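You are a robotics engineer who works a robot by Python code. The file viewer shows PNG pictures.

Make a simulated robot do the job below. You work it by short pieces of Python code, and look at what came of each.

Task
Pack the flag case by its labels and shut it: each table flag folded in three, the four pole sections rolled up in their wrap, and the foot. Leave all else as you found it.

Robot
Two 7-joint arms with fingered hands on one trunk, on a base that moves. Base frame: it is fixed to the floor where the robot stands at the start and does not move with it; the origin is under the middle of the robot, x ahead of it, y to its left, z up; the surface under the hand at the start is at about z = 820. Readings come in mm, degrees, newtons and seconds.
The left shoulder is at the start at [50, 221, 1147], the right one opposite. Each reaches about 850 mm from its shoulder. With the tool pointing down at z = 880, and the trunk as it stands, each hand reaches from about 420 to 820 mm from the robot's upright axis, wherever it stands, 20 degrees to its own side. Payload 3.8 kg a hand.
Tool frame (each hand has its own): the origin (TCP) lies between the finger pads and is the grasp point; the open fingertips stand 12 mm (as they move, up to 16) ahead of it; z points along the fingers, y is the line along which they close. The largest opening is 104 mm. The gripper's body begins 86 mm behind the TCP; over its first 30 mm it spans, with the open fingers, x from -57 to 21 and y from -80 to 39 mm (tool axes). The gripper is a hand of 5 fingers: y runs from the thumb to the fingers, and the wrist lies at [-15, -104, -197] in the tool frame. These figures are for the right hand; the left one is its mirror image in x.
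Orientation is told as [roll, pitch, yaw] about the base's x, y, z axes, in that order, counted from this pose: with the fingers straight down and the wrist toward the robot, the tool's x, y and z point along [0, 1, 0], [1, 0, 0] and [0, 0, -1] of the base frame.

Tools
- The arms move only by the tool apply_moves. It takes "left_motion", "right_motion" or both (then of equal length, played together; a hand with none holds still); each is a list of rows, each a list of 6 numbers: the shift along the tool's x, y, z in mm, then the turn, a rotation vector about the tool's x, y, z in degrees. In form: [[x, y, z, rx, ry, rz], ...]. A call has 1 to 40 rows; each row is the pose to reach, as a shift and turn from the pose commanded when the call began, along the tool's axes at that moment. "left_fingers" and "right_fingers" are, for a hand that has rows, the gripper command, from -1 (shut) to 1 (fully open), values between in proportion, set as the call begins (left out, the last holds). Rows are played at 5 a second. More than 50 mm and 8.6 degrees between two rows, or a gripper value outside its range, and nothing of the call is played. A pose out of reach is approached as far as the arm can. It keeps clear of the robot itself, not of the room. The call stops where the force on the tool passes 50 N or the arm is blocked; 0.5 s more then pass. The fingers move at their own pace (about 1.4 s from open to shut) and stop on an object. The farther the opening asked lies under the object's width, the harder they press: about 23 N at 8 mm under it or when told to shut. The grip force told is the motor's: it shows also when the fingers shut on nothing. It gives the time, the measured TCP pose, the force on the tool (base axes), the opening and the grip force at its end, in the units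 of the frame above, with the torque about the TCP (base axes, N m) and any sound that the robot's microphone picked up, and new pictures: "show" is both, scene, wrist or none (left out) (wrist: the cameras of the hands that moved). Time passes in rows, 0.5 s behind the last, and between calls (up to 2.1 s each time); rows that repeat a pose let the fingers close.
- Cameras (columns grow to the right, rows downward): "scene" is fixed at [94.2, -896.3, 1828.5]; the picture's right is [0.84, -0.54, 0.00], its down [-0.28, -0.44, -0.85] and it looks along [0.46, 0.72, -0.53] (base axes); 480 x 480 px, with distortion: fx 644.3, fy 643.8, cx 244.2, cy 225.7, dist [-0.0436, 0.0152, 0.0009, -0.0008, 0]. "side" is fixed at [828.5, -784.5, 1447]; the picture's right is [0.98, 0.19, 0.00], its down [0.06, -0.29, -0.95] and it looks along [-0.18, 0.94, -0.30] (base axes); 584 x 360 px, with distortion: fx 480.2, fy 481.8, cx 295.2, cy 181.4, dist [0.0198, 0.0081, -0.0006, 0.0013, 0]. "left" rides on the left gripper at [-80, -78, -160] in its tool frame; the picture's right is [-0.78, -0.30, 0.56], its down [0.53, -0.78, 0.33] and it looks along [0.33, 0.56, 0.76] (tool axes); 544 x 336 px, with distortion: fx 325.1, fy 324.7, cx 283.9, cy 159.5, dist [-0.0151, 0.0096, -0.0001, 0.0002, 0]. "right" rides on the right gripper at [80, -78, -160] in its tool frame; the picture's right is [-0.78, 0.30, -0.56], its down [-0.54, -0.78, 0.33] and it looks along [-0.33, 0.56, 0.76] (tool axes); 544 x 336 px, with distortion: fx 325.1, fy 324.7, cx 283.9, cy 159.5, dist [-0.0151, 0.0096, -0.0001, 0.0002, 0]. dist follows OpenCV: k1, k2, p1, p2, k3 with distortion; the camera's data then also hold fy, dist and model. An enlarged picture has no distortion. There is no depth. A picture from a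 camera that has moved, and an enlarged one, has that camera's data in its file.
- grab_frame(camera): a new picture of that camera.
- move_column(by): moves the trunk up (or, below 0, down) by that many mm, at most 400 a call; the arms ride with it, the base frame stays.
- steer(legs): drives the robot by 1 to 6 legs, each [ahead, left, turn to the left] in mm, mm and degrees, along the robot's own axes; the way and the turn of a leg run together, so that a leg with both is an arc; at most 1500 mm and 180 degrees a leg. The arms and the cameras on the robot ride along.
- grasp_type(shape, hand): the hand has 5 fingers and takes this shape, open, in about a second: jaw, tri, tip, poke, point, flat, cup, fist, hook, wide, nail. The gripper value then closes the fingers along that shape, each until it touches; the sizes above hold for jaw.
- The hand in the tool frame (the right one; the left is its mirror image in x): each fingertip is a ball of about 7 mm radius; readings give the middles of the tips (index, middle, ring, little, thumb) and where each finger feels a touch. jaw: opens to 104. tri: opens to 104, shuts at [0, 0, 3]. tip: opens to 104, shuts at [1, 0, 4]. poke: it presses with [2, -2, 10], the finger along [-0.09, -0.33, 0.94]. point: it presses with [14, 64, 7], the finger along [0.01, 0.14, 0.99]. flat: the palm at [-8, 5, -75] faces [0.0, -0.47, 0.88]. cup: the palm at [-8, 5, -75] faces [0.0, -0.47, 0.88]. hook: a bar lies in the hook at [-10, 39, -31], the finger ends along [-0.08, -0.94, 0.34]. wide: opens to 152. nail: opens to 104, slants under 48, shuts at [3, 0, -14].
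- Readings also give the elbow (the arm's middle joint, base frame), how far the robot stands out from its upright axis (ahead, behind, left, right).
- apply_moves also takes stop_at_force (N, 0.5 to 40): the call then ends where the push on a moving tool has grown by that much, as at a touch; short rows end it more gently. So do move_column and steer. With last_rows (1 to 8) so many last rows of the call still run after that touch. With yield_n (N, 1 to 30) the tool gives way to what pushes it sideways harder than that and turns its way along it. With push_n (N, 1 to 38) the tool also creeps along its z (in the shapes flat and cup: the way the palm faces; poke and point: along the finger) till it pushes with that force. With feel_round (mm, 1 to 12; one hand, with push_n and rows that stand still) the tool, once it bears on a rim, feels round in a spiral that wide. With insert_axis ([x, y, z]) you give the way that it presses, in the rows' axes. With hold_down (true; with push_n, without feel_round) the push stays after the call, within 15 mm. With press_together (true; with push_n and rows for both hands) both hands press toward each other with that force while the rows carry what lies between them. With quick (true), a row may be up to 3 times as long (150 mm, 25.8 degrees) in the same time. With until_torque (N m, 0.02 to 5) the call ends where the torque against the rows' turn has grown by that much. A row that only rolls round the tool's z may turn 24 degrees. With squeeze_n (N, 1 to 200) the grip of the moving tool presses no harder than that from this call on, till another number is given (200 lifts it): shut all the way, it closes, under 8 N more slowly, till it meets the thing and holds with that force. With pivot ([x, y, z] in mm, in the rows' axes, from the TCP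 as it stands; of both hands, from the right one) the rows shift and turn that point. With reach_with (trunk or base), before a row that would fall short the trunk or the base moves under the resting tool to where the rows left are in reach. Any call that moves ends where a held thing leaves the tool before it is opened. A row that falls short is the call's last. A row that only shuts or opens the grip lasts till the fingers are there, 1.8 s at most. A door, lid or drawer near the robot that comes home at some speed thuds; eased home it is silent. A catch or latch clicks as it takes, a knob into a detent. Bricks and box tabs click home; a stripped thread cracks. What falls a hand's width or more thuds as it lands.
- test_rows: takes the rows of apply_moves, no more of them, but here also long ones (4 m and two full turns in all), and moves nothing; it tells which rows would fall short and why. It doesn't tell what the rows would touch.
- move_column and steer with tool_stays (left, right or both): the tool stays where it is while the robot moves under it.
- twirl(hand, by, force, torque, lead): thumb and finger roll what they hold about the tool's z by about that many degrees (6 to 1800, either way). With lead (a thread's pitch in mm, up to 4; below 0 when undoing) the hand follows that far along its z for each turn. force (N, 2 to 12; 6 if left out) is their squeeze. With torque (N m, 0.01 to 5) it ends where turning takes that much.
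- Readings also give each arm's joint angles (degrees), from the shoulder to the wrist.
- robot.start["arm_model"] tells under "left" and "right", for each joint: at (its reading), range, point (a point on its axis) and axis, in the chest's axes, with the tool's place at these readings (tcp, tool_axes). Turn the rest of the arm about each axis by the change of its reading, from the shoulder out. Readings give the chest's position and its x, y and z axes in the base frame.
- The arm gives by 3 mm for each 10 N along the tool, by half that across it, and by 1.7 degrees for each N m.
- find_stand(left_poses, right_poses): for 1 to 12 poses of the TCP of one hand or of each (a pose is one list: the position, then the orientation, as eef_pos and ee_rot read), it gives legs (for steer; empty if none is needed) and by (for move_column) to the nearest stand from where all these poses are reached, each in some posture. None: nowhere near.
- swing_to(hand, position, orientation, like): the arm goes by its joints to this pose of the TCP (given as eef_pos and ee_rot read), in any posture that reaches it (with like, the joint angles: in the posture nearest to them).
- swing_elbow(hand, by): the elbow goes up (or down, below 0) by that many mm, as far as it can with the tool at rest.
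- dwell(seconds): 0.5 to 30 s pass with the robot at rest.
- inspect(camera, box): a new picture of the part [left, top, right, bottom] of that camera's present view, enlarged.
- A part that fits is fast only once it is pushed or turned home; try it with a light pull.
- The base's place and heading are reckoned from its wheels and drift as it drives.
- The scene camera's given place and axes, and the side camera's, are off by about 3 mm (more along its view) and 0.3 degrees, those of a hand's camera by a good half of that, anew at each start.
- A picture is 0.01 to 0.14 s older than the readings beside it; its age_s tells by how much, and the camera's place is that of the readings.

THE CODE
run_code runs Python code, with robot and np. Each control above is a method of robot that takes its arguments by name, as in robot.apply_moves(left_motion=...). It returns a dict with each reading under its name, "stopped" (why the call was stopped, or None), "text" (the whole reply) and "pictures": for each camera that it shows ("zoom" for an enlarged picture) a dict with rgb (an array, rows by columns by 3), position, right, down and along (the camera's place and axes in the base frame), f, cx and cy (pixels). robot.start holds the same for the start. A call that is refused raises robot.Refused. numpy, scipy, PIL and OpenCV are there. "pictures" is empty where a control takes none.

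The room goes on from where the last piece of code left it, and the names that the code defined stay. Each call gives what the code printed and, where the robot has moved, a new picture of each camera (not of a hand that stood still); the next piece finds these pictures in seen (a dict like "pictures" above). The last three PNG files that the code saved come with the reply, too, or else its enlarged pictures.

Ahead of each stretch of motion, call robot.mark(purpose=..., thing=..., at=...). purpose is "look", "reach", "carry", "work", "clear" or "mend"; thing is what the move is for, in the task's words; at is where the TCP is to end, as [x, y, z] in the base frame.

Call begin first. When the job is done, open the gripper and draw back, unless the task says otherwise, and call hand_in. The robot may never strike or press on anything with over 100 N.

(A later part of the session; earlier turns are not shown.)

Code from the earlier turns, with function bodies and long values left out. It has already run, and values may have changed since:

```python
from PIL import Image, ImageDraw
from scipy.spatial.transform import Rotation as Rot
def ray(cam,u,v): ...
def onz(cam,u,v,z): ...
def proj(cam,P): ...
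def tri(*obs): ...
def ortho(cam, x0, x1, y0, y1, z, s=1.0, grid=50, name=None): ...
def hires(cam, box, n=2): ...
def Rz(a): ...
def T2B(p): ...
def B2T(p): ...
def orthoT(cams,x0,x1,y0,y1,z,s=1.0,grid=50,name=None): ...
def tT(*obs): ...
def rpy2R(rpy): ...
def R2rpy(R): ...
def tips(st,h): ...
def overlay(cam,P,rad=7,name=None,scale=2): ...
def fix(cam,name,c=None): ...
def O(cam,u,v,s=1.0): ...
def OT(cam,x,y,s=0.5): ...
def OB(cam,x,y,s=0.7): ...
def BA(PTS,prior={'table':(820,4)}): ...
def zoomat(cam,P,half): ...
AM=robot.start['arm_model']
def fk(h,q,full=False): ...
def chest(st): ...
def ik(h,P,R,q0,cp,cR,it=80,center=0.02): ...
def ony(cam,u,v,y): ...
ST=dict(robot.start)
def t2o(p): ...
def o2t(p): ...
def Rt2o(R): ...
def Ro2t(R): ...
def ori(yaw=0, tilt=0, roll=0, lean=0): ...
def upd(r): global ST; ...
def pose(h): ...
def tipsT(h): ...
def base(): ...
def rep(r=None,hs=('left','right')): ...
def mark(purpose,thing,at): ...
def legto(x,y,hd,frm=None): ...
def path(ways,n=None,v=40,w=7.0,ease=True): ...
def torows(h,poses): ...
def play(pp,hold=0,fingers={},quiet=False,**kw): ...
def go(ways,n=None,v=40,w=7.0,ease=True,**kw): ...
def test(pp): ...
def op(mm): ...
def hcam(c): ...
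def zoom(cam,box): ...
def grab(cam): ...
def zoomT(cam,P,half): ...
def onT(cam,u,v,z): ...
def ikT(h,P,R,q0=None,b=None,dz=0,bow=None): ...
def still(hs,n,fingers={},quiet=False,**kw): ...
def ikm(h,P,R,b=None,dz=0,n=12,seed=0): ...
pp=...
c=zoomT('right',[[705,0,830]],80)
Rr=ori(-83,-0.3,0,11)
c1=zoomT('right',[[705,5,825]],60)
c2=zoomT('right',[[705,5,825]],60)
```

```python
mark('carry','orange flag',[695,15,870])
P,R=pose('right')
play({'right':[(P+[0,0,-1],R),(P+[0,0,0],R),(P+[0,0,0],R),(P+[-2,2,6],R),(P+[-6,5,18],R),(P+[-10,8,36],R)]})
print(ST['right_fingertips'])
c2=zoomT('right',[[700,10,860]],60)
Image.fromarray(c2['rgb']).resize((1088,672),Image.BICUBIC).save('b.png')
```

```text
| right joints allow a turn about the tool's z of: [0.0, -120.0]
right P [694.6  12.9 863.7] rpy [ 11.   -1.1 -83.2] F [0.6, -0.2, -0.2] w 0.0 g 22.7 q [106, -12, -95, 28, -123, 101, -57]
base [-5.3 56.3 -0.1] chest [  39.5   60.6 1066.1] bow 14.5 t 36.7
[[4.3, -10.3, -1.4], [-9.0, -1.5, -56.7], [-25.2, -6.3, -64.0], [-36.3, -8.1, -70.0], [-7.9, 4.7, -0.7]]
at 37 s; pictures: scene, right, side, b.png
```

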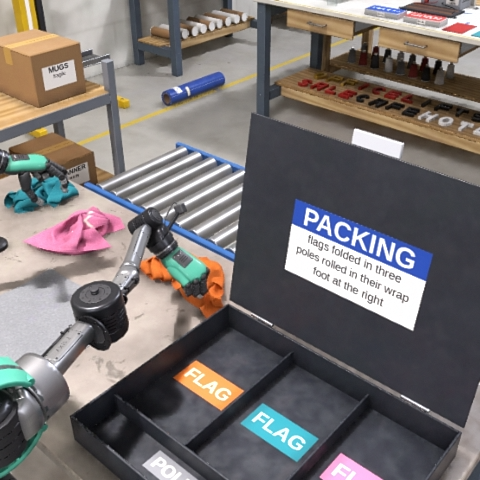

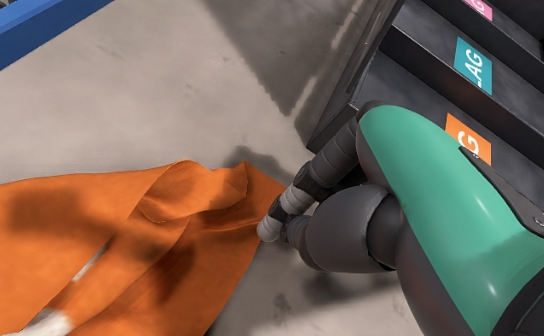

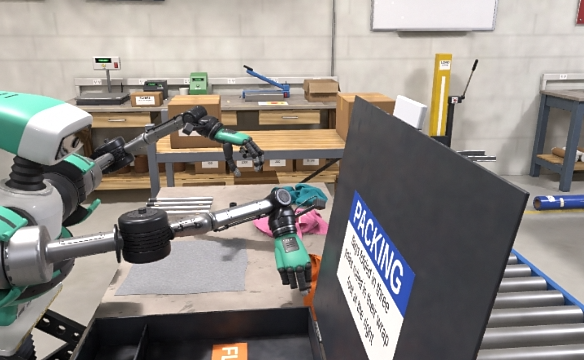

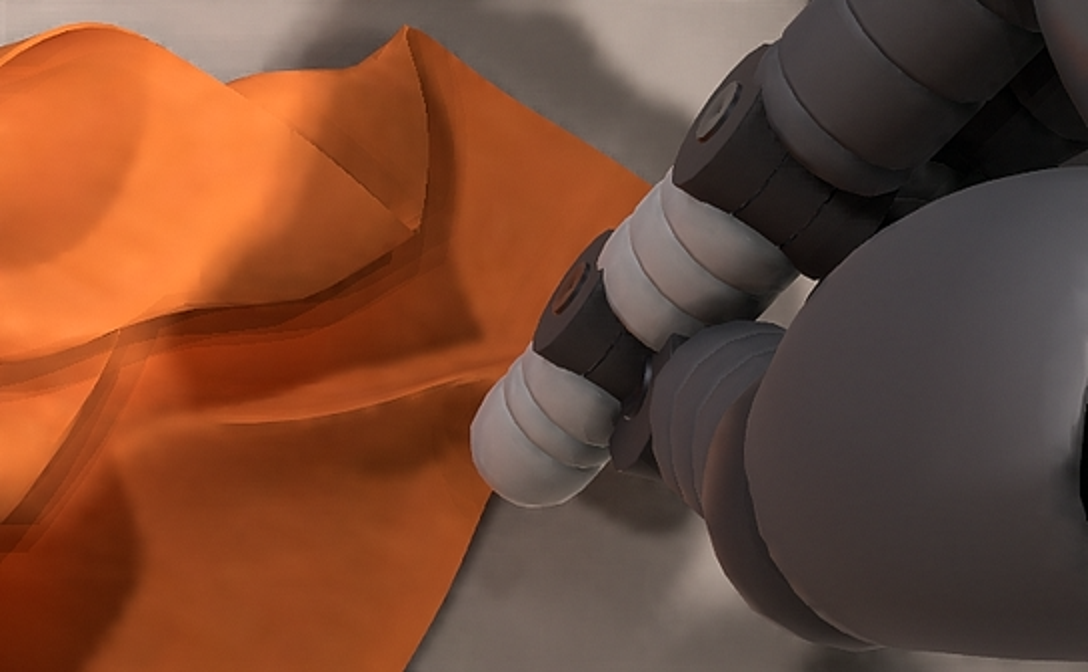

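```python
mark('mend','orange flag',[706,5,831])
rep(upd(robot.grasp_type(shape='tri',hand='right')),['right'])
rep(upd(robot.steer(legs=[legto(-5,180,0)],tool_stays='right')))
c=zoomT('right',[[705,0,830]],80)
overlay(c,T2B(tipsT('right')),name='a.png')
orthoT(c,650,790,-70,90,821,s=6,grid=10,name='b.png')
print(ST['right_fingertips'],ikT('right',[706,5,831],ori(-82,-2,0,1)))
```

```text
right P [693.8  11.8 865.1] rpy [ 11.1  -1.1 -83.2] F [-0.4, 0.2, -0.6] w 95.9 g 0.2 q [106, -12, -95, 28, -123, 101, -57]
base [-5.2 56.2 -0.1] chest [  40.    60.6 1066.3] bow 14.5 t 37.9
left P [ 558.6  506.7 1060.9] rpy [  0.2 -20.1 -19.7] F [-0.2, 0.1, 0.6] w 49.9 g 0.0 q [106, 84, -65, 111, 91, -58, 10]
right P [694.6  15.2 864. ] rpy [ 11.1  -1.2 -82.8] F [-0.2, -0.6, 0.5] w 97.1 g 0.0 q [107, 15, -96, 58, -122, 101, -54]
base [ -2.4 185.9   0.1] chest [  38.6  183.6 1066.5] bow 14.5 t 41.2
[[8.8, 58.8, 3.1], [-9.4, 59.1, 4.3], [-25.3, -6.7, -55.9], [-36.8, -8.0, -61.5], [-0.2, -58.6, 0.4]] (array([ 106.9,    3.8, -106.4,   32.4, -108.2,   95. ,  -69.6]), np.float64(0.0), np.float64(0.0), array([ 371.4,  -26.9, 1060.9]))
at 41 s; pictures: scene, right, left, side, a.png, b.png
```

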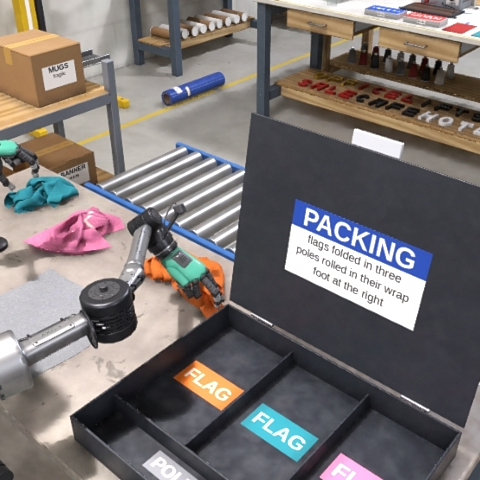

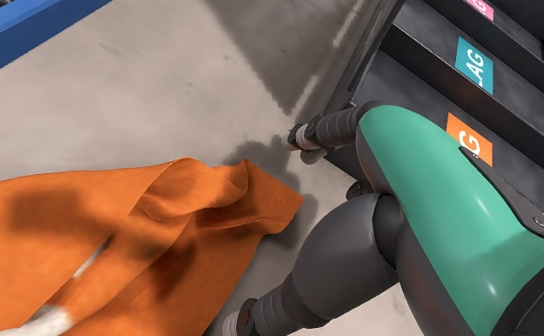

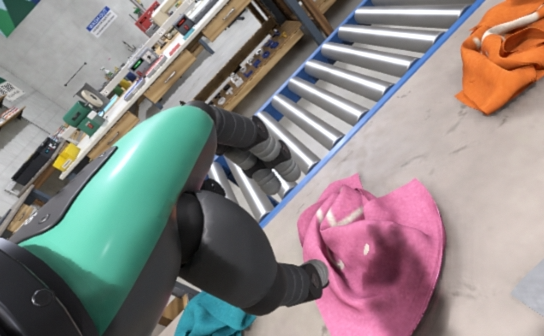

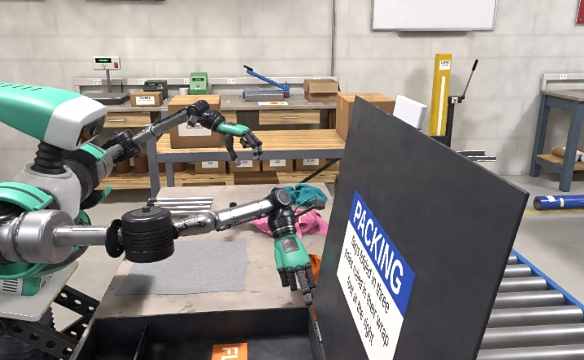

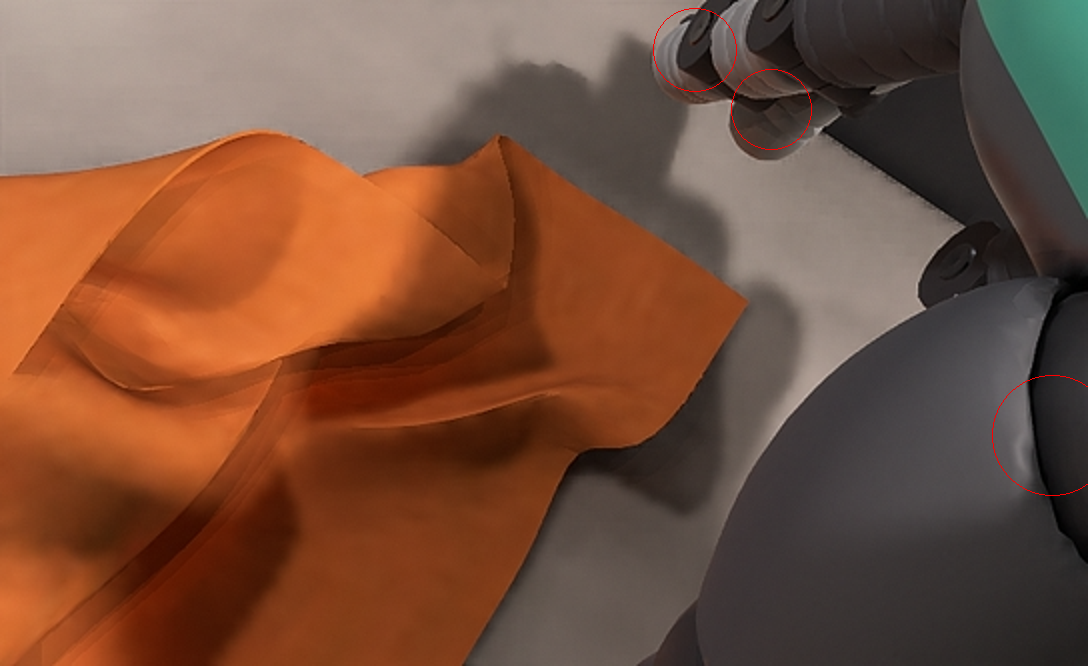

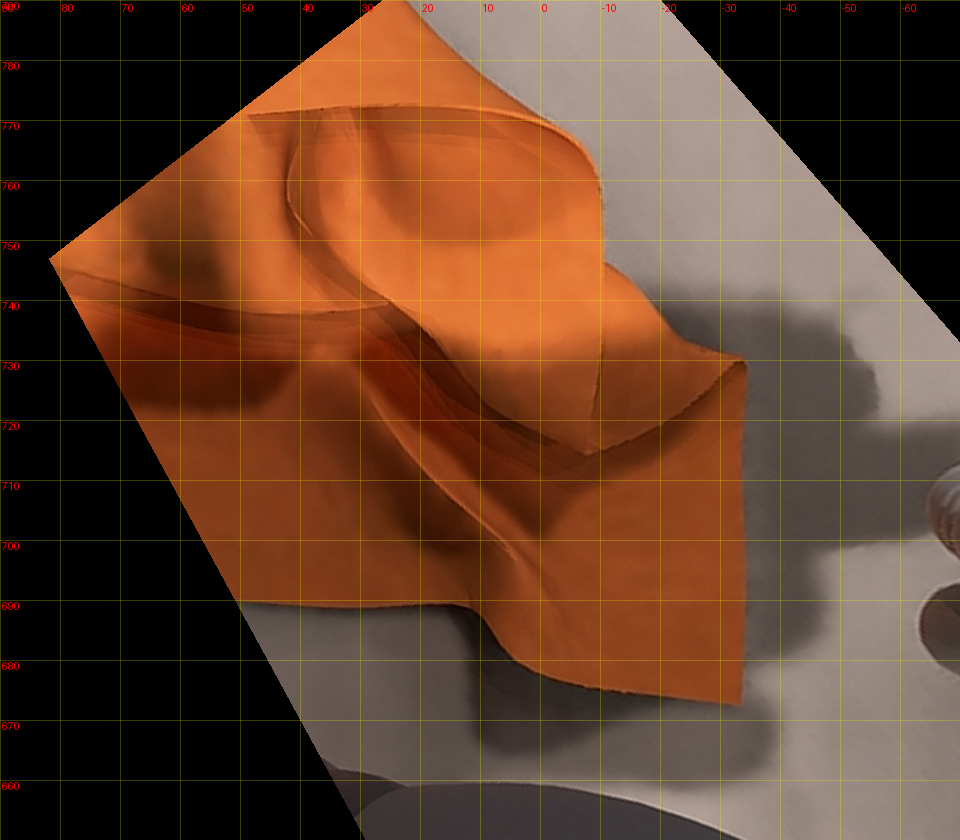

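```python
Rr=ori(-90,-2.5,0,2)
go({'right':[([696,10,858],Rr),([697,8,846],Rr),([697,8,835],Rr)]},n=7,fingers={'right':op(47)},quiet=True)
still(['right'],3,push_n=7);print(tipsT('right')[[0,1,4]],ST['right_wrist_torque'])
c1=zoomT('right',[[700,5,825]],60);Image.fromarray(c1['rgb']).resize((1088,672),Image.BICUBIC).save('a.png')
def cop(h):
    # centre of pressure in tool axes from torque and force
    R=rpy2R(ST[h+'_ee_rot']);F=R.T@np.array(ST[h+'_ft_force']);M=R.T@np.array(ST[h+'_wrist_torque'])*1000
    return np.array([(11*F[0]-M[1])/F[2],(M[0]+11*F[1])/F[2]]).round(1),F.round(1)
print(cop('right'))
```

```text
| left_mean force: [0.04, -0.09, -0.03]
  | right_mean force: [0.59, -0.04, 3.7]
  | right joints allow a turn about the tool's z of: [0.0, -110.0]
right P [697.1   7.8 833.7] rpy [  2.5   2.4 -89.7] F [1.2, -0.4, 7.2] w 46.2 g 0.1 q [104, 4, -95, 32, -118, 101, -63]
base [ -2.5 185.8   0.1] chest [  37.7  183.8 1067.2] bow 14.4 t 46.1
[[705.6 -21.5 829.1]
 [688.7 -22.5 829.5]
 [697.1  38.4 831.9]] [-0.24, -0.04, 0.06]
(array([-6.6, 32.6]), array([ 1.3,  0.4, -7.2]))
at 46 s; pictures: scene, right, side, a.png
```

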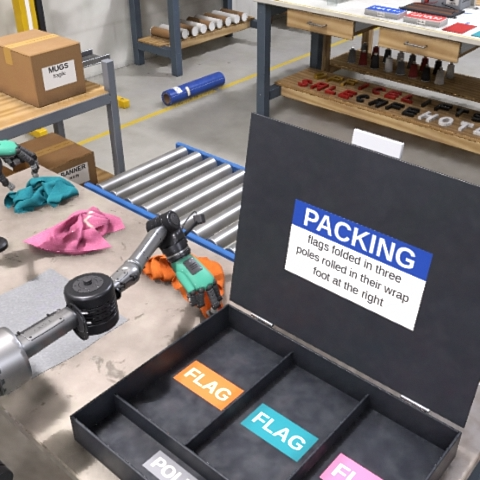

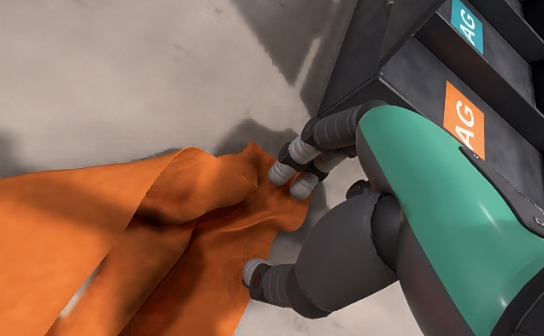

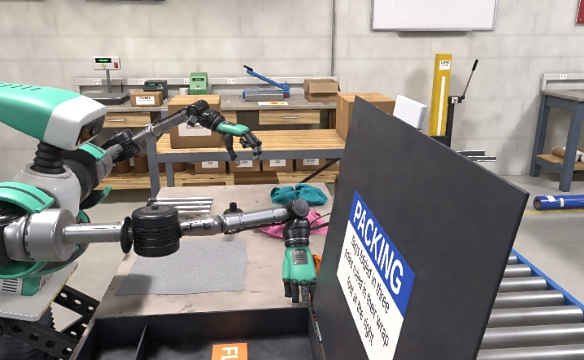

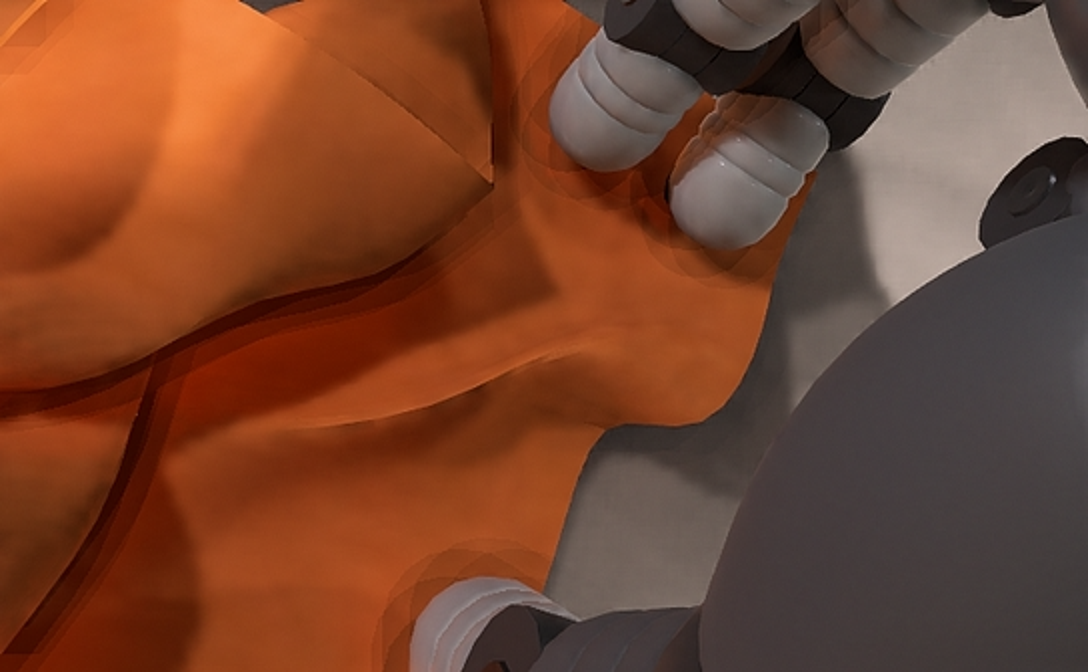

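```python
r=upd(robot.apply_moves(right_motion=[[0,0,0,-0.6,0,0],[0,0,0,-1.2,0,0]]+[[0,0,0,-1.5,0,0]]*5,right_fingers=-1,push_n=6));rep(r,['right'])
print(tipsT('right')[[0,1,4]],ST['right_fingertips'],cop('right'))
c2=zoomT('right',[[700,5,825]],60);Image.fromarray(c2['rgb']).resize((1088,672),Image.BICUBIC).save('a.png')
```

```text
| left_mean force: [0.08, 0.05, 0.13]
  | right_mean force: [-0.05, -0.08, 5.57]
  | right joints allow a turn about the tool's z of: [0.0, -110.0]
right P [696.9   8.1 833.5] rpy [  2.1   1.  -89.9] F [-0.3, 0.2, 6.6] w 0.1 g 0.1 q [104, 2, -96, 30, -118, 101, -64]
base [ -2.5 185.8   0.1] chest [  37.9  183.8 1067.1] bow 14.4 t 48.0
[[705.4   2.2 828.3]
 [688.2   2.9 829.6]
 [696.3  16.7 829.8]] [[8.3, 6.0, 5.4], [-8.8, 5.3, 3.5], [-25.3, -6.7, -55.9], [-36.8, -8.0, -61.5], [-0.7, -8.5, 3.8]] (array([ 2.7, -3.2]), array([ 0. , -0.4, -6.6]))
at 48 s; pictures: scene, right, side, a.png
```

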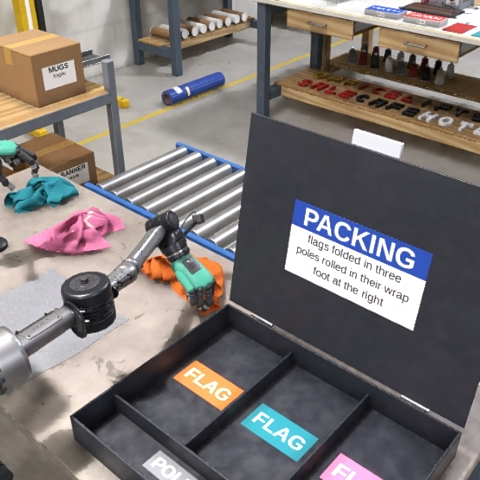

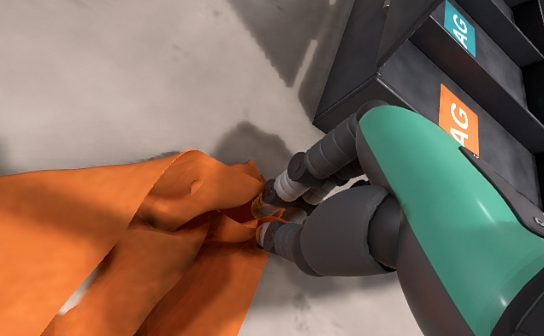

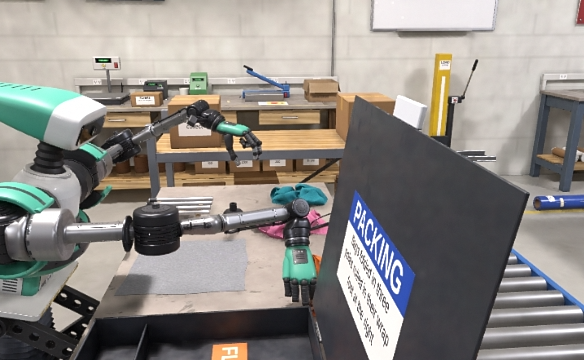

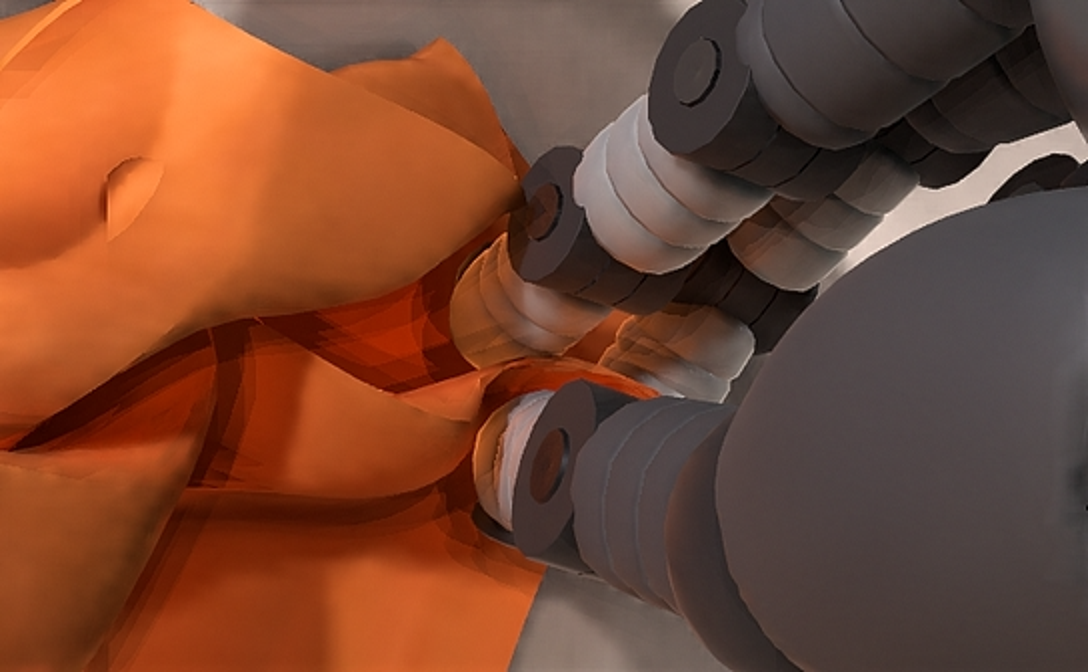

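```python
mark('carry','orange flag',[680,25,900])
P,R=pose('right')
play({'right':[(P+[0,0,-1],R),(P+[0,0,-1],R),(P+[0,0,0],R),(P+[-1,1,6],R),(P+[-5,5,20],R),(P+[-11,11,42],R),(P+[-16,16,66],R)]})
print(ST['right_fingertips'])
c2=zoomT('right',[pose('right')[0]],80)
Image.fromarray(c2['rgb']).resize((1088,672),Image.BICUBIC).save('b.png')
s=zoomT('side',[pose('right')[0]],30);Image.fromarray(s['rgb']).save('a.png')
```

```text
| right joints allow a turn about the tool's z of: [10.0, -120.0]
right P [681.4  25.3 895.5] rpy [  1.9   1.  -89.9] F [-0.2, 0.3, 0.2] w 0.1 g 22.7 q [110, 6, -94, 39, -116, 109, -62]
base [ -2.5 185.8   0.1] chest [  38.8  185.3 1065.1] bow 14.5 t 50.2
[[9.6, 3.8, 5.2], [-8.4, 2.4, 4.3], [-25.1, -3.2, -65.8], [-37.1, -4.7, -71.1], [0.0, -5.3, 2.7]]
at 51 s; pictures: scene, right, side, b.png, a.png
```

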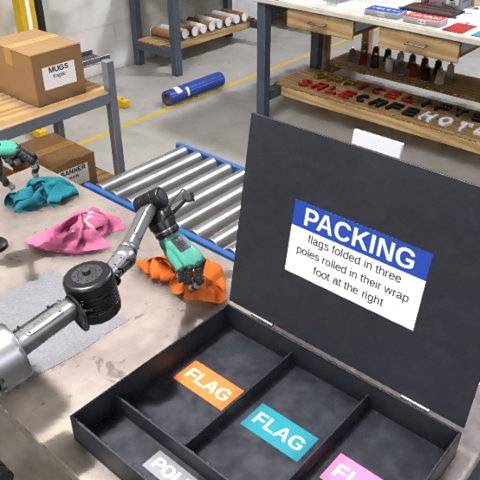

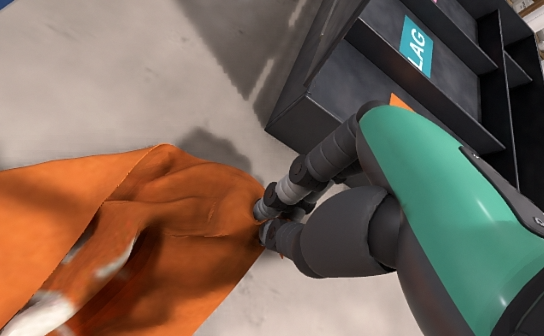

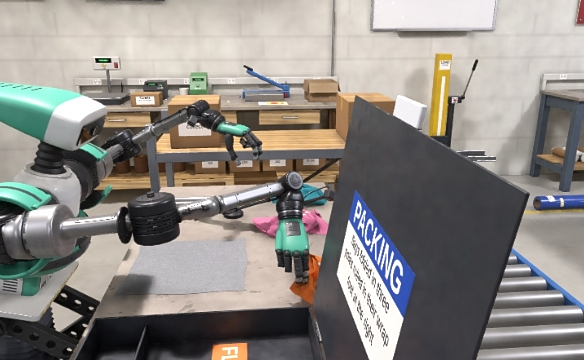

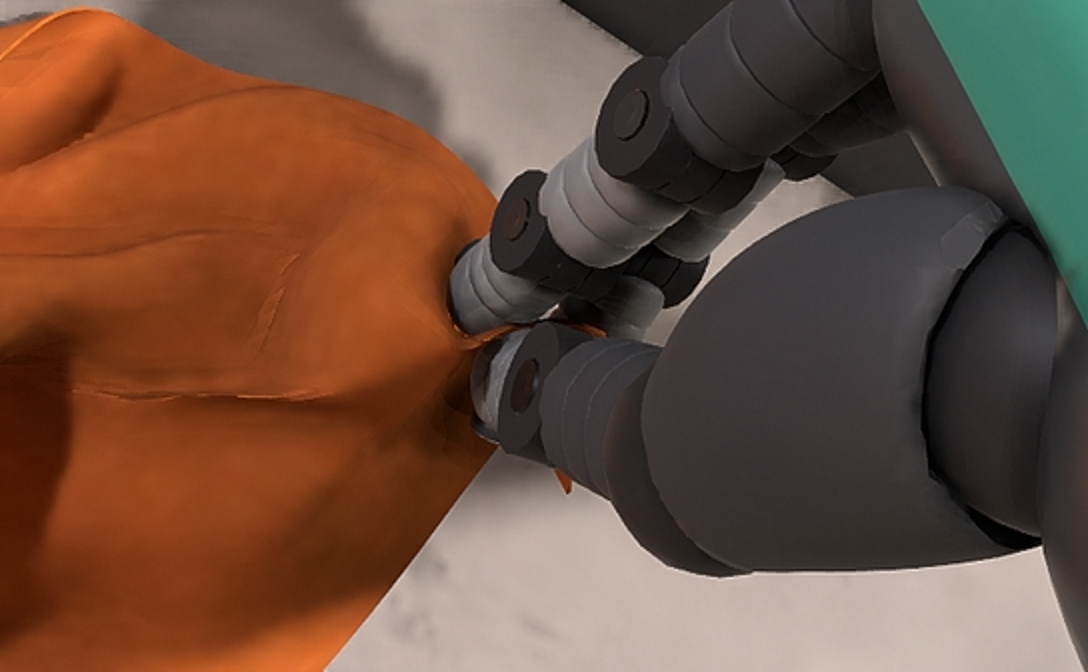

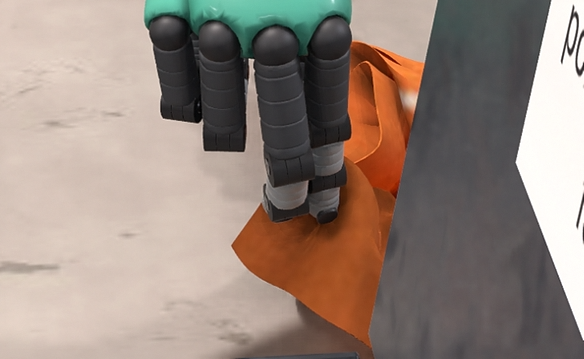

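```python
mark('carry','orange flag',[640,110,1230])
pp=path({'right':[([675,60,990],ori(-72,3)),([660,95,1110],ori(-42,12)),([640,110,1230],ori(-12,22))],
         'left':[([565,480,1055],ori(-15,14,-15)),([580,430,1040],ori(-10,7,-35)),([595,370,1020],ori(-5,0,-55))]},v=30)
test(pp)
play(pp,hold=3)
s1=zoomT('scene',[[640,130,1030]],110);s2=zoomT('side',[[640,130,1030]],95)
for nm,c in(('a',s1),('b',s2)): Image.fromarray(c['rgb']).resize((c['rgb'].shape[1]*2,c['rgb'].shape[0]*2),Image.BICUBIC).save(nm+'.png')
```

```text
every row is in reach
left fingertips at the last pose, as now bent (base frame): [[500.0, 520.0, 1023.0], [498.0, 529.0, 1009.0], [449.0, 579.0, 1031.0], [445.0, 590.0, 1024.0], [436.0, 512.0, 1017.0]]
right fingertips at the last pose, as now bent (base frame): [[588.0, 293.0, 1226.0], [588.0, 276.0, 1227.0], [557.0, 256.0, 1289.0], [555.0, 244.0, 1293.0], [579.0, 283.0, 1224.0]]
  | left_mean force: [0.19, -0.18, 0.03]
  | right_mean force: [-0.05, 0.14, 0.0]
  | left joints allow a turn about the tool's z of: [110.0, -120.0]
  | right joints allow a turn about the tool's z of: [60.0, -40.0]
right P [ 639.9  108.6 1231. ] rpy [  0.1 -22.  -12.3] F [0.5, -1.0, 0.3] w 0.1 g 22.7 q [140, 21, -85, 74, -116, 90, -119]
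left P [ 595.6  369.4 1018.4] rpy [-54.9   0.   -5.2] F [-0.1, -0.4, -0.7] w 49.9 g 0.0 q [94, 68, -67, 97, 119, -48, 33]
base [ -2.5 185.8   0.1] chest [  38.3  183.4 1066.4] bow 14.4 t 54.2
at 54 s; pictures: scene, right, left, side, a.png, b.png
```

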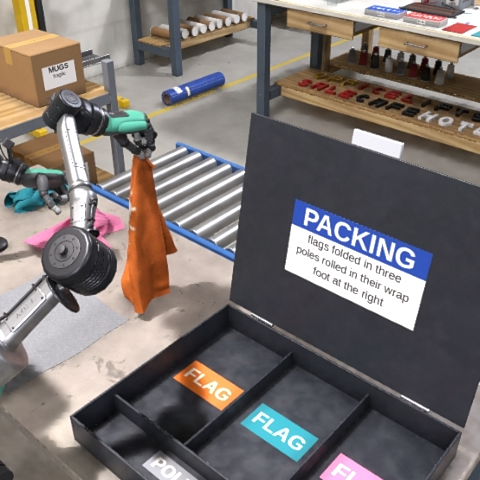

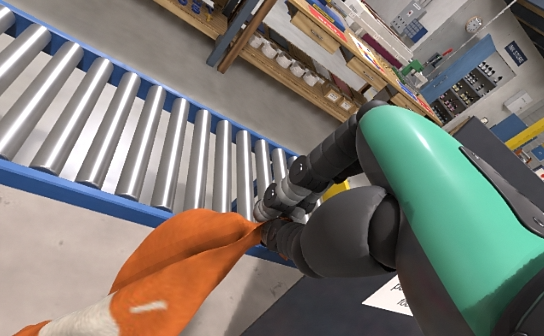

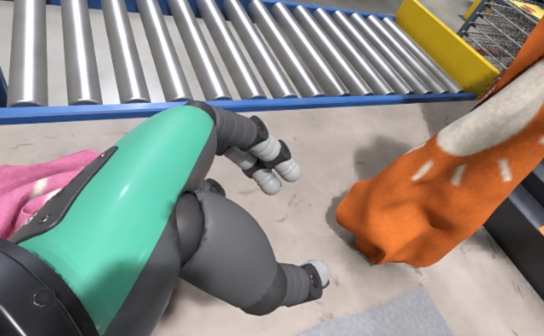

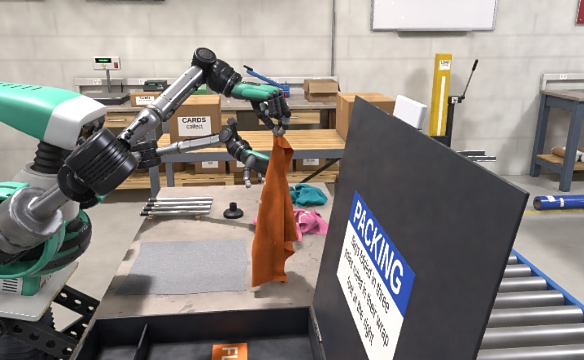

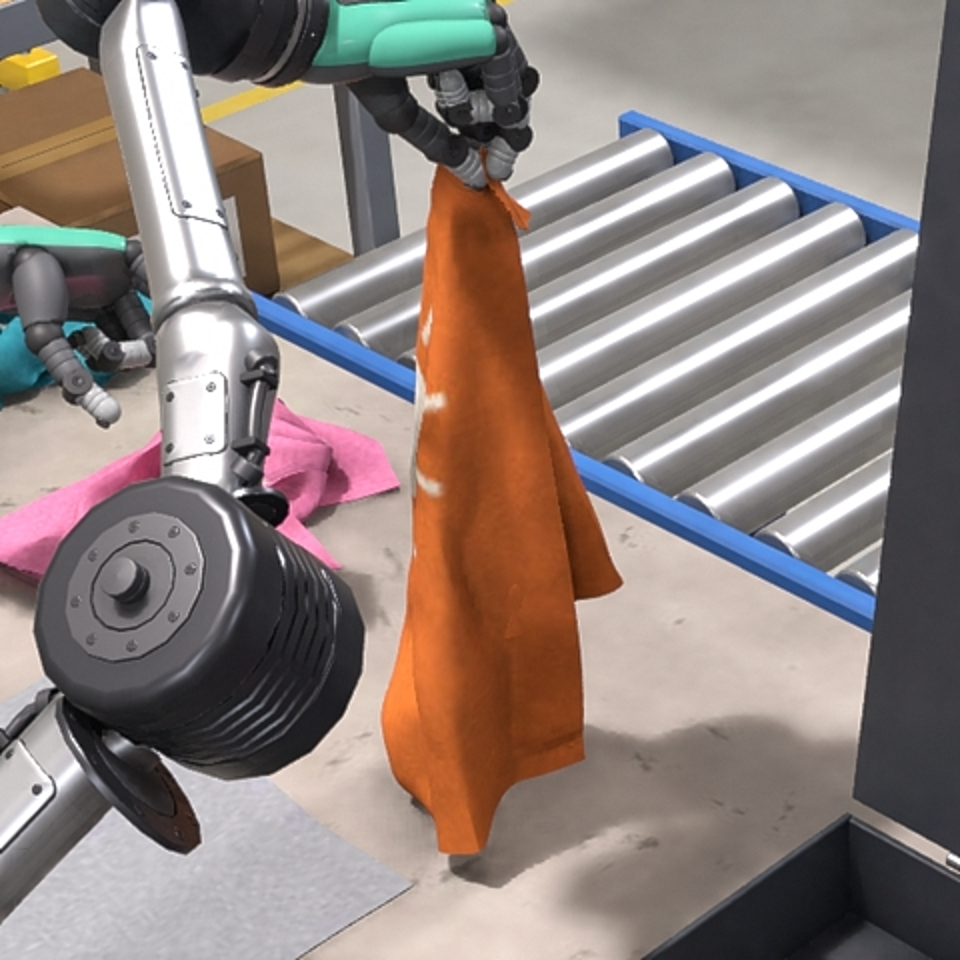

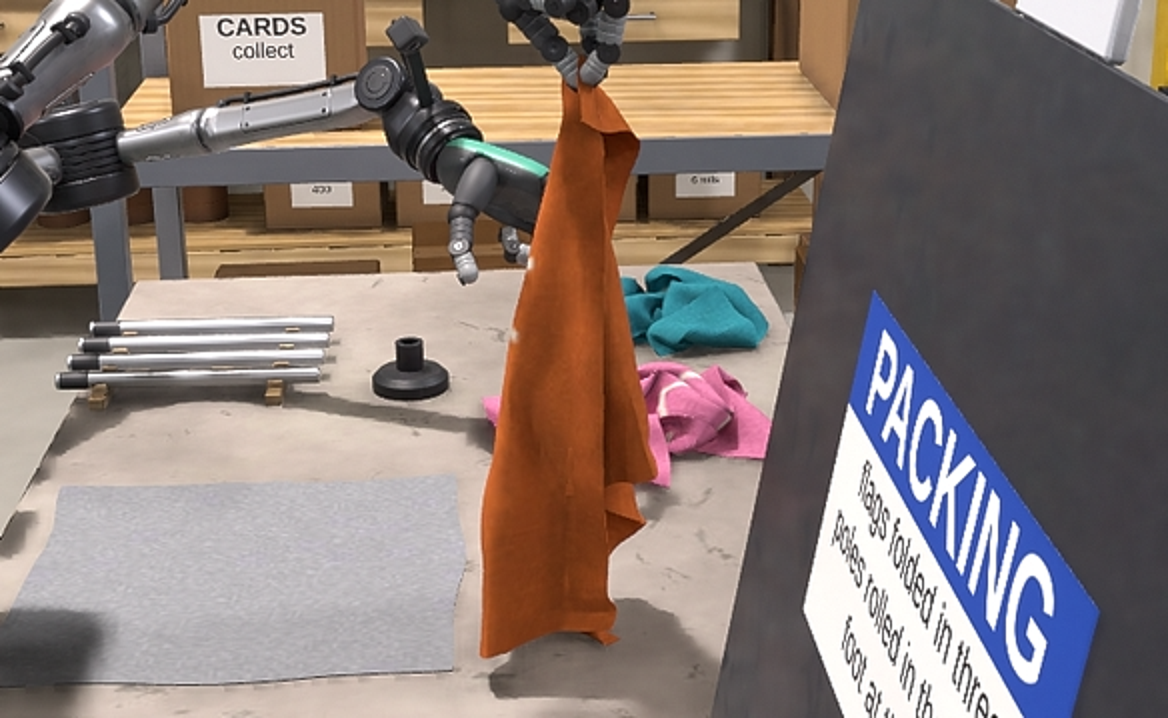

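```python
def save(c,nm,k=2): Image.fromarray(c['rgb']).resize((c['rgb'].shape[1]*k,c['rgb'].shape[0]*k),Image.BICUBIC).save(nm+'.png')
print(tT((s1,622/2,583/2),(s2,657/2,480/2)),tT((s1,584/2,758/2),(s2,610/2,600/2)),tT((s1,584/2,758/2),(s2,618/2,640/2)),tT((s1,440/2,853/2),(s2,482/2,657/2)),tT((s1,527/2,228/2),(s2,582/2,121/2)))
s3=zoomT('scene',[[670,130,930]],50);s4=zoomT('side',[[670,130,930]],42);s5=zoom('right',[0,170,270,336])
save(s3,'a');save(s4,'b');save(s5,'c')
```

```text
(array([680.9,  70.3, 971.2]), [0.0, 0.0]) (array([647.3,  72.8, 879.4]), [8.0, 8.0]) (array([658. ,  87.3, 852.5]), [2.4, 2.4]) (array([567.6, 109. , 830.4]), [0.5, 0.5]) (array([ 636.2,   71.7, 1204. ]), [0.4, 0.4])
at 56 s; pictures: a.png, b.png, c.png
```

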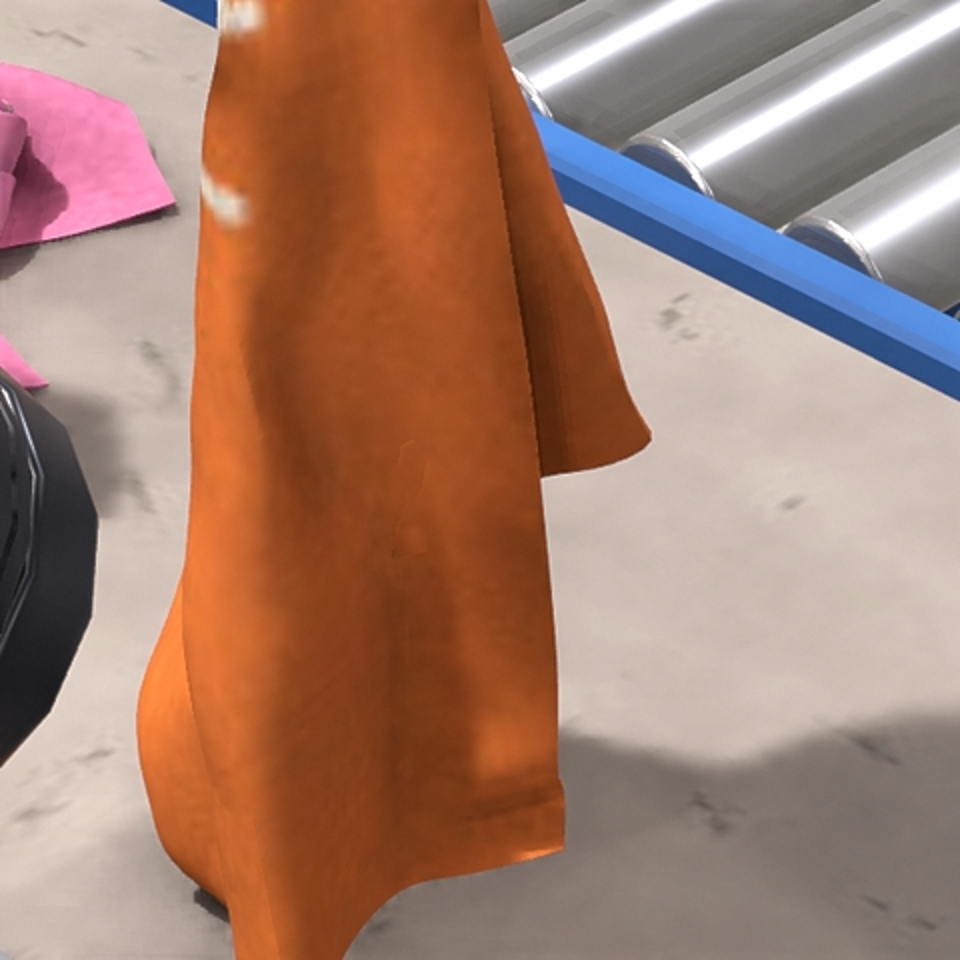

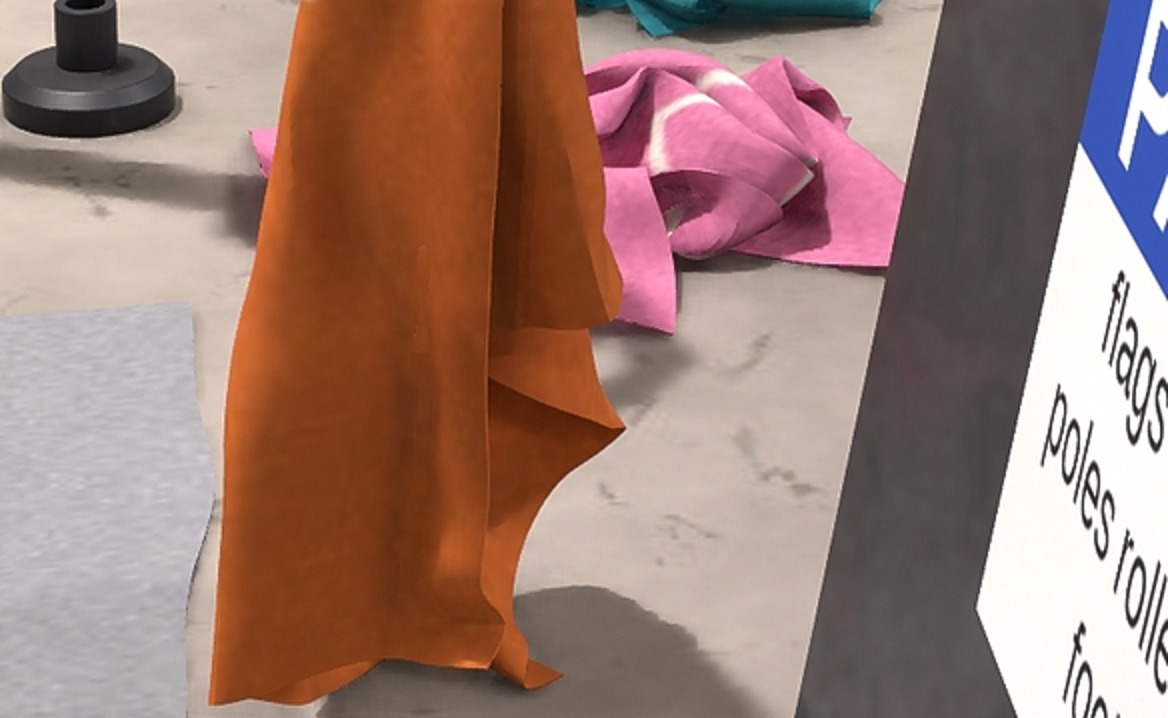

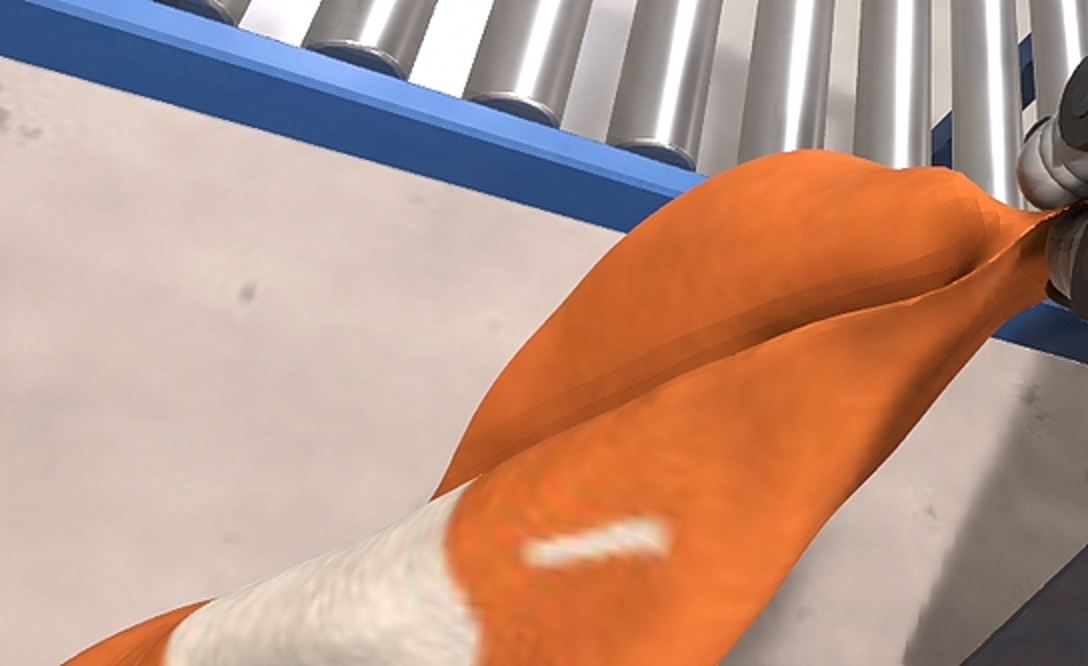

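```python
print(tT((s3,651/2,437/2),(s4,622/2,290/2)),tT((s3,651/2,437/2),(s4,612/2,320/2)))
for z in(960,966,972):
    print(z,[onT(s3,u/2,v/2,z).round() for u,v in[(651,437),(600,464),(540,477)]],[onT(s4,u/2,v/2,z).round() for u,v in[(622,290),(612,320),(560,328),(490,333)]])
print('O4',tT((s3,564/2,850/2),(s4,489/2,668/2)))
# chest pose as a function of column shift from the start (from the two readings)
def chest_at(col,b):
    bow=np.radians(8.1-col*6.4/80) if col<0 else np.radians(max(0,8.1-col*6.4/80))
    x=13+(bow-np.radians(8.1))*285;z=1152.5+col*1.08
    M=Rz(np.radians(b[2]));return M@np.array([x,0,0])+[b[0],b[1],z],M@Rot.from_euler('y',bow).as_matrix()
def ikC(h,P,R,col,b,q0=None):
    cp,cR=chest_at(col,b);q,e,a=ik(h,np.array(P,float),R,ST[h+'_joint angles'] if q0 is None else q0,cp,cR)
    pts=fk(h,q,True)[2]@cR.T+cp
    return q.round().astype(int).tolist(),round(float(e),1),round(float(a),1),pts[3].round(),pts[5].round()
b=base()
for col in(-80,50):
  for P,yaw,tilt in(([580,130,1300],30,25),([580,130,1300],45,25),([580,200,1300],45,25),([580,200,1300],45,45),([580,200,1300],65,25)):
    print(col,P,yaw,tilt,ikC('right',P,ori(yaw,tilt),col,b))
  for P,yaw,lean in(([625,130,1050],-90,-25),([625,200,1050],-80,-25),([620,220,1050],-65,-25)):
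    print(col,'L',P,yaw,lean,ikC('left',P,ori(yaw,0,lean),col,b))
```

```text
(array([671.9,  65. , 977.7]), [4.1, 4.1]) (array([671.1,  65. , 972.9]), [0.2, 0.2])
960 [array([684.,  80., 960.]), array([667.,  81., 960.]), array([654.,  88., 960.])] [array([678., 114., 960.]), array([673.,  93., 960.]), array([658.,  89., 960.]), array([638.,  87., 960.])]
966 [array([678.,  73., 966.]), array([662.,  74., 966.]), array([648.,  81., 966.])] [array([677., 100., 966.]), array([672.,  80., 966.]), array([657.,  76., 966.]), array([638.,  74., 966.])]
972 [array([672.,  66., 972.]), array([656.,  67., 972.]), array([643.,  74., 972.])] [array([676.,  87., 972.]), array([671.,  66., 972.]), array([656.,  62., 972.]), array([637.,  61., 972.])]
O4 (array([635.9,  68.8, 864.1]), [0.2, 0.2])
-80 [580, 130, 1300] 30 25 ([136, 32, -67, 78, -94, 76, -156], 0.0, 0.0, array([ 299., -165., 1204.]), array([ 433.,   28., 1435.]))
-80 [580, 130, 1300] 45 25 ([129, 29, -56, 71, -87, 78, -172], 1.6, 2.4, array([ 317., -157., 1182.]), array([ 465.,   -7., 1435.]))
-80 [580, 200, 1300] 45 25 ([132, 22, -61, 68, -88, 74, -169], 0.0, 0.0, array([ 323., -119., 1200.]), array([ 465.,   63., 1435.]))
-80 [580, 200, 1300] 45 45 ([127, 36, -66, 91, -95, 48, -157], 0.0, 0.0, array([ 308., -187., 1165.]), array([ 440.,   38., 1366.]))
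-80 [580, 200, 1300] 65 25 ([125, 11, -40, 51, -88, 85, -172], 15.6, 23.2, array([ 345.,  -73., 1179.]), array([ 521.,   33., 1437.]))
-80 L [625, 130, 1050] -90 -25 ([119, -13, -66, 3, 115, -108, -51], 56.9, 2.1, array([ 347.,  317., 1139.]), array([ 662.,  256., 1215.]))
-80 L [625, 200, 1050] -80 -25 ([119, -6, -62, 3, 110, -108, -48], 25.5, 1.0, array([ 355.,  350., 1143.]), array([ 674.,  326., 1220.]))
-80 L [620, 220, 1050] -65 -25 ([111, 11, -59, 36, 108, -96, -24], 0.0, 0.0, array([ 368.,  440., 1104.]), array([ 664.,  356., 1222.]))
50 [580, 130, 1300] 30 25 ([118, 42, -82, 94, -98, 56, -150], 0.0, 0.0, array([ 246., -208., 1303.]), array([ 433.,   28., 1435.]))
50 [580, 130, 1300] 45 25 ([105, 40, -66, 87, -88, 60, -172], 1.7, 2.6, array([ 265., -202., 1260.]), array([ 465.,   -7., 1435.]))
50 [580, 200, 1300] 45 25 ([111, 32, -74, 84, -90, 55, -167], 0.0, 0.0, array([ 280., -166., 1287.]), array([ 465.,   63., 1435.]))
50 [580, 200, 1300] 45 45 ([119, 44, -94, 100, -104, 21, -146], 0.0, 0.0, array([ 241., -216., 1300.]), array([ 440.,   38., 1366.]))
50 [580, 200, 1300] 65 25 ([94, 19, -44, 68, -89, 73, -172], 17.8, 26.5, array([ 313., -111., 1226.]), array([ 521.,   32., 1437.]))
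50 L [625, 130, 1050] -90 -25 ([94, -9, -73, 9, 117, -97, -59], 79.0, 3.3, array([ 313.,  332., 1214.]), array([ 634.,  259., 1223.]))
50 L [625, 200, 1050] -80 -25 ([94, -3, -71, 9, 115, -96, -56], 49.1, 1.8, array([ 320.,  364., 1215.]), array([ 647.,  328., 1223.]))
50 L [620, 220, 1050] -65 -25 ([94, -1, -63, 8, 106, -90, -47], 12.9, 0.2, array([ 322.,  377., 1215.]), array([ 650.,  356., 1221.]))
at 56 s; pictures: none, as the robot has not moved
```

```python
print(ikT('right',[550,170,1305],ori(15,28)),ikT('left',[578,140,1060],ori(-63,0,-25)),ikT('left',[635,165,1065],ori(-63,0,-25)))
mark('reach','orange flag',[580,140,1060])
pp=path({'right':[([615,125,1280],ori(-3,25)),([550,170,1305],ori(15,28))],
         'left':[([630,360,1050],ori(-30,0,-42)),([650,290,1080],ori(-58,0,-22))]},v=22,w=6)
test(pp)
play(pp,hold=4,fingers={'left':op(40)})
s3=zoomT('scene',[[590,150,1030]],60);s4=zoomT('side',[[590,150,1030]],50);s5=grab('left')
save(s3,'a');save(s4,'b');save(s5,'c')
```

```text
(array([ 143.3,   26.7,  -72.9,   84.6, -105.1,   81.8, -132.7]), np.float64(0.0), np.float64(0.0), array([ 285.9, -142.2, 1235.2])) (array([108.9,  11.2, -60.5,  52.1, 107.9, -87.8,  -8.9]), np.float64(0.0), np.float64(0.0), array([ 365.1,  437.8, 1093.8])) (array([120.7,  -8.7, -56.1,   2. , 102.2, -96.5, -34.5]), np.float64(11.4), np.float64(0.4), array([ 345.1,  337.7, 1152.1]))
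left hand would fall short: row 13 (row 13: the arm is stretched; short by 4.0 mm and 1.0 degrees; no clear posture reaches the last pose from here; it does with the base 100.0 mm ahead and 0.0 to the left; it does with the tool turned by [1.0, -14.0, 4.0] degrees about the base axes; with reach_with the robot looks for a place from which the rows are in reach)
left fingertips at the last pose, as now bent (base frame): [[560.0, 433.0, 1080.0], [571.0, 444.0, 1074.0], [566.0, 498.0, 1123.0], [574.0, 510.0, 1124.0], [517.0, 481.0, 1078.0]]
right fingertips at the last pose, as now bent (base frame): [[479.0, 326.0, 1301.0], [488.0, 312.0, 1301.0], [463.0, 277.0, 1360.0], [467.0, 266.0, 1364.0], [477.0, 314.0, 1298.0]]
  | left hand out of reach, approached as far as the arm can: row 13 (row 13: the arm is stretched; short by 4.0 mm and 1.0 degrees)
  | left joints allow a turn about the tool's z of: [0.0, -100.0]
  | right joints allow a turn about the tool's z of: [90.0, -30.0]
right P [ 550.6  169.9 1302.9] rpy [  0.2 -28.   15.3] F [0.5, 0.4, -0.2] w 0.1 g 22.7 q [143, 27, -72, 85, -105, 82, -133]
left P [ 649.3  291.8 1080.6] rpy [-22.5  -0.4 -56.9] F [0.0, -0.6, 0.3] w 38.4 g 0.0 q [120, 11, -67, 17, 112, -98, -32]
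base [ -2.4 185.9   0.1] chest [  38.4  183.5 1066.4] bow 14.4 t 59.6
at 60 s; pictures: scene, right, left, side, a.png, b.png, c.png
```

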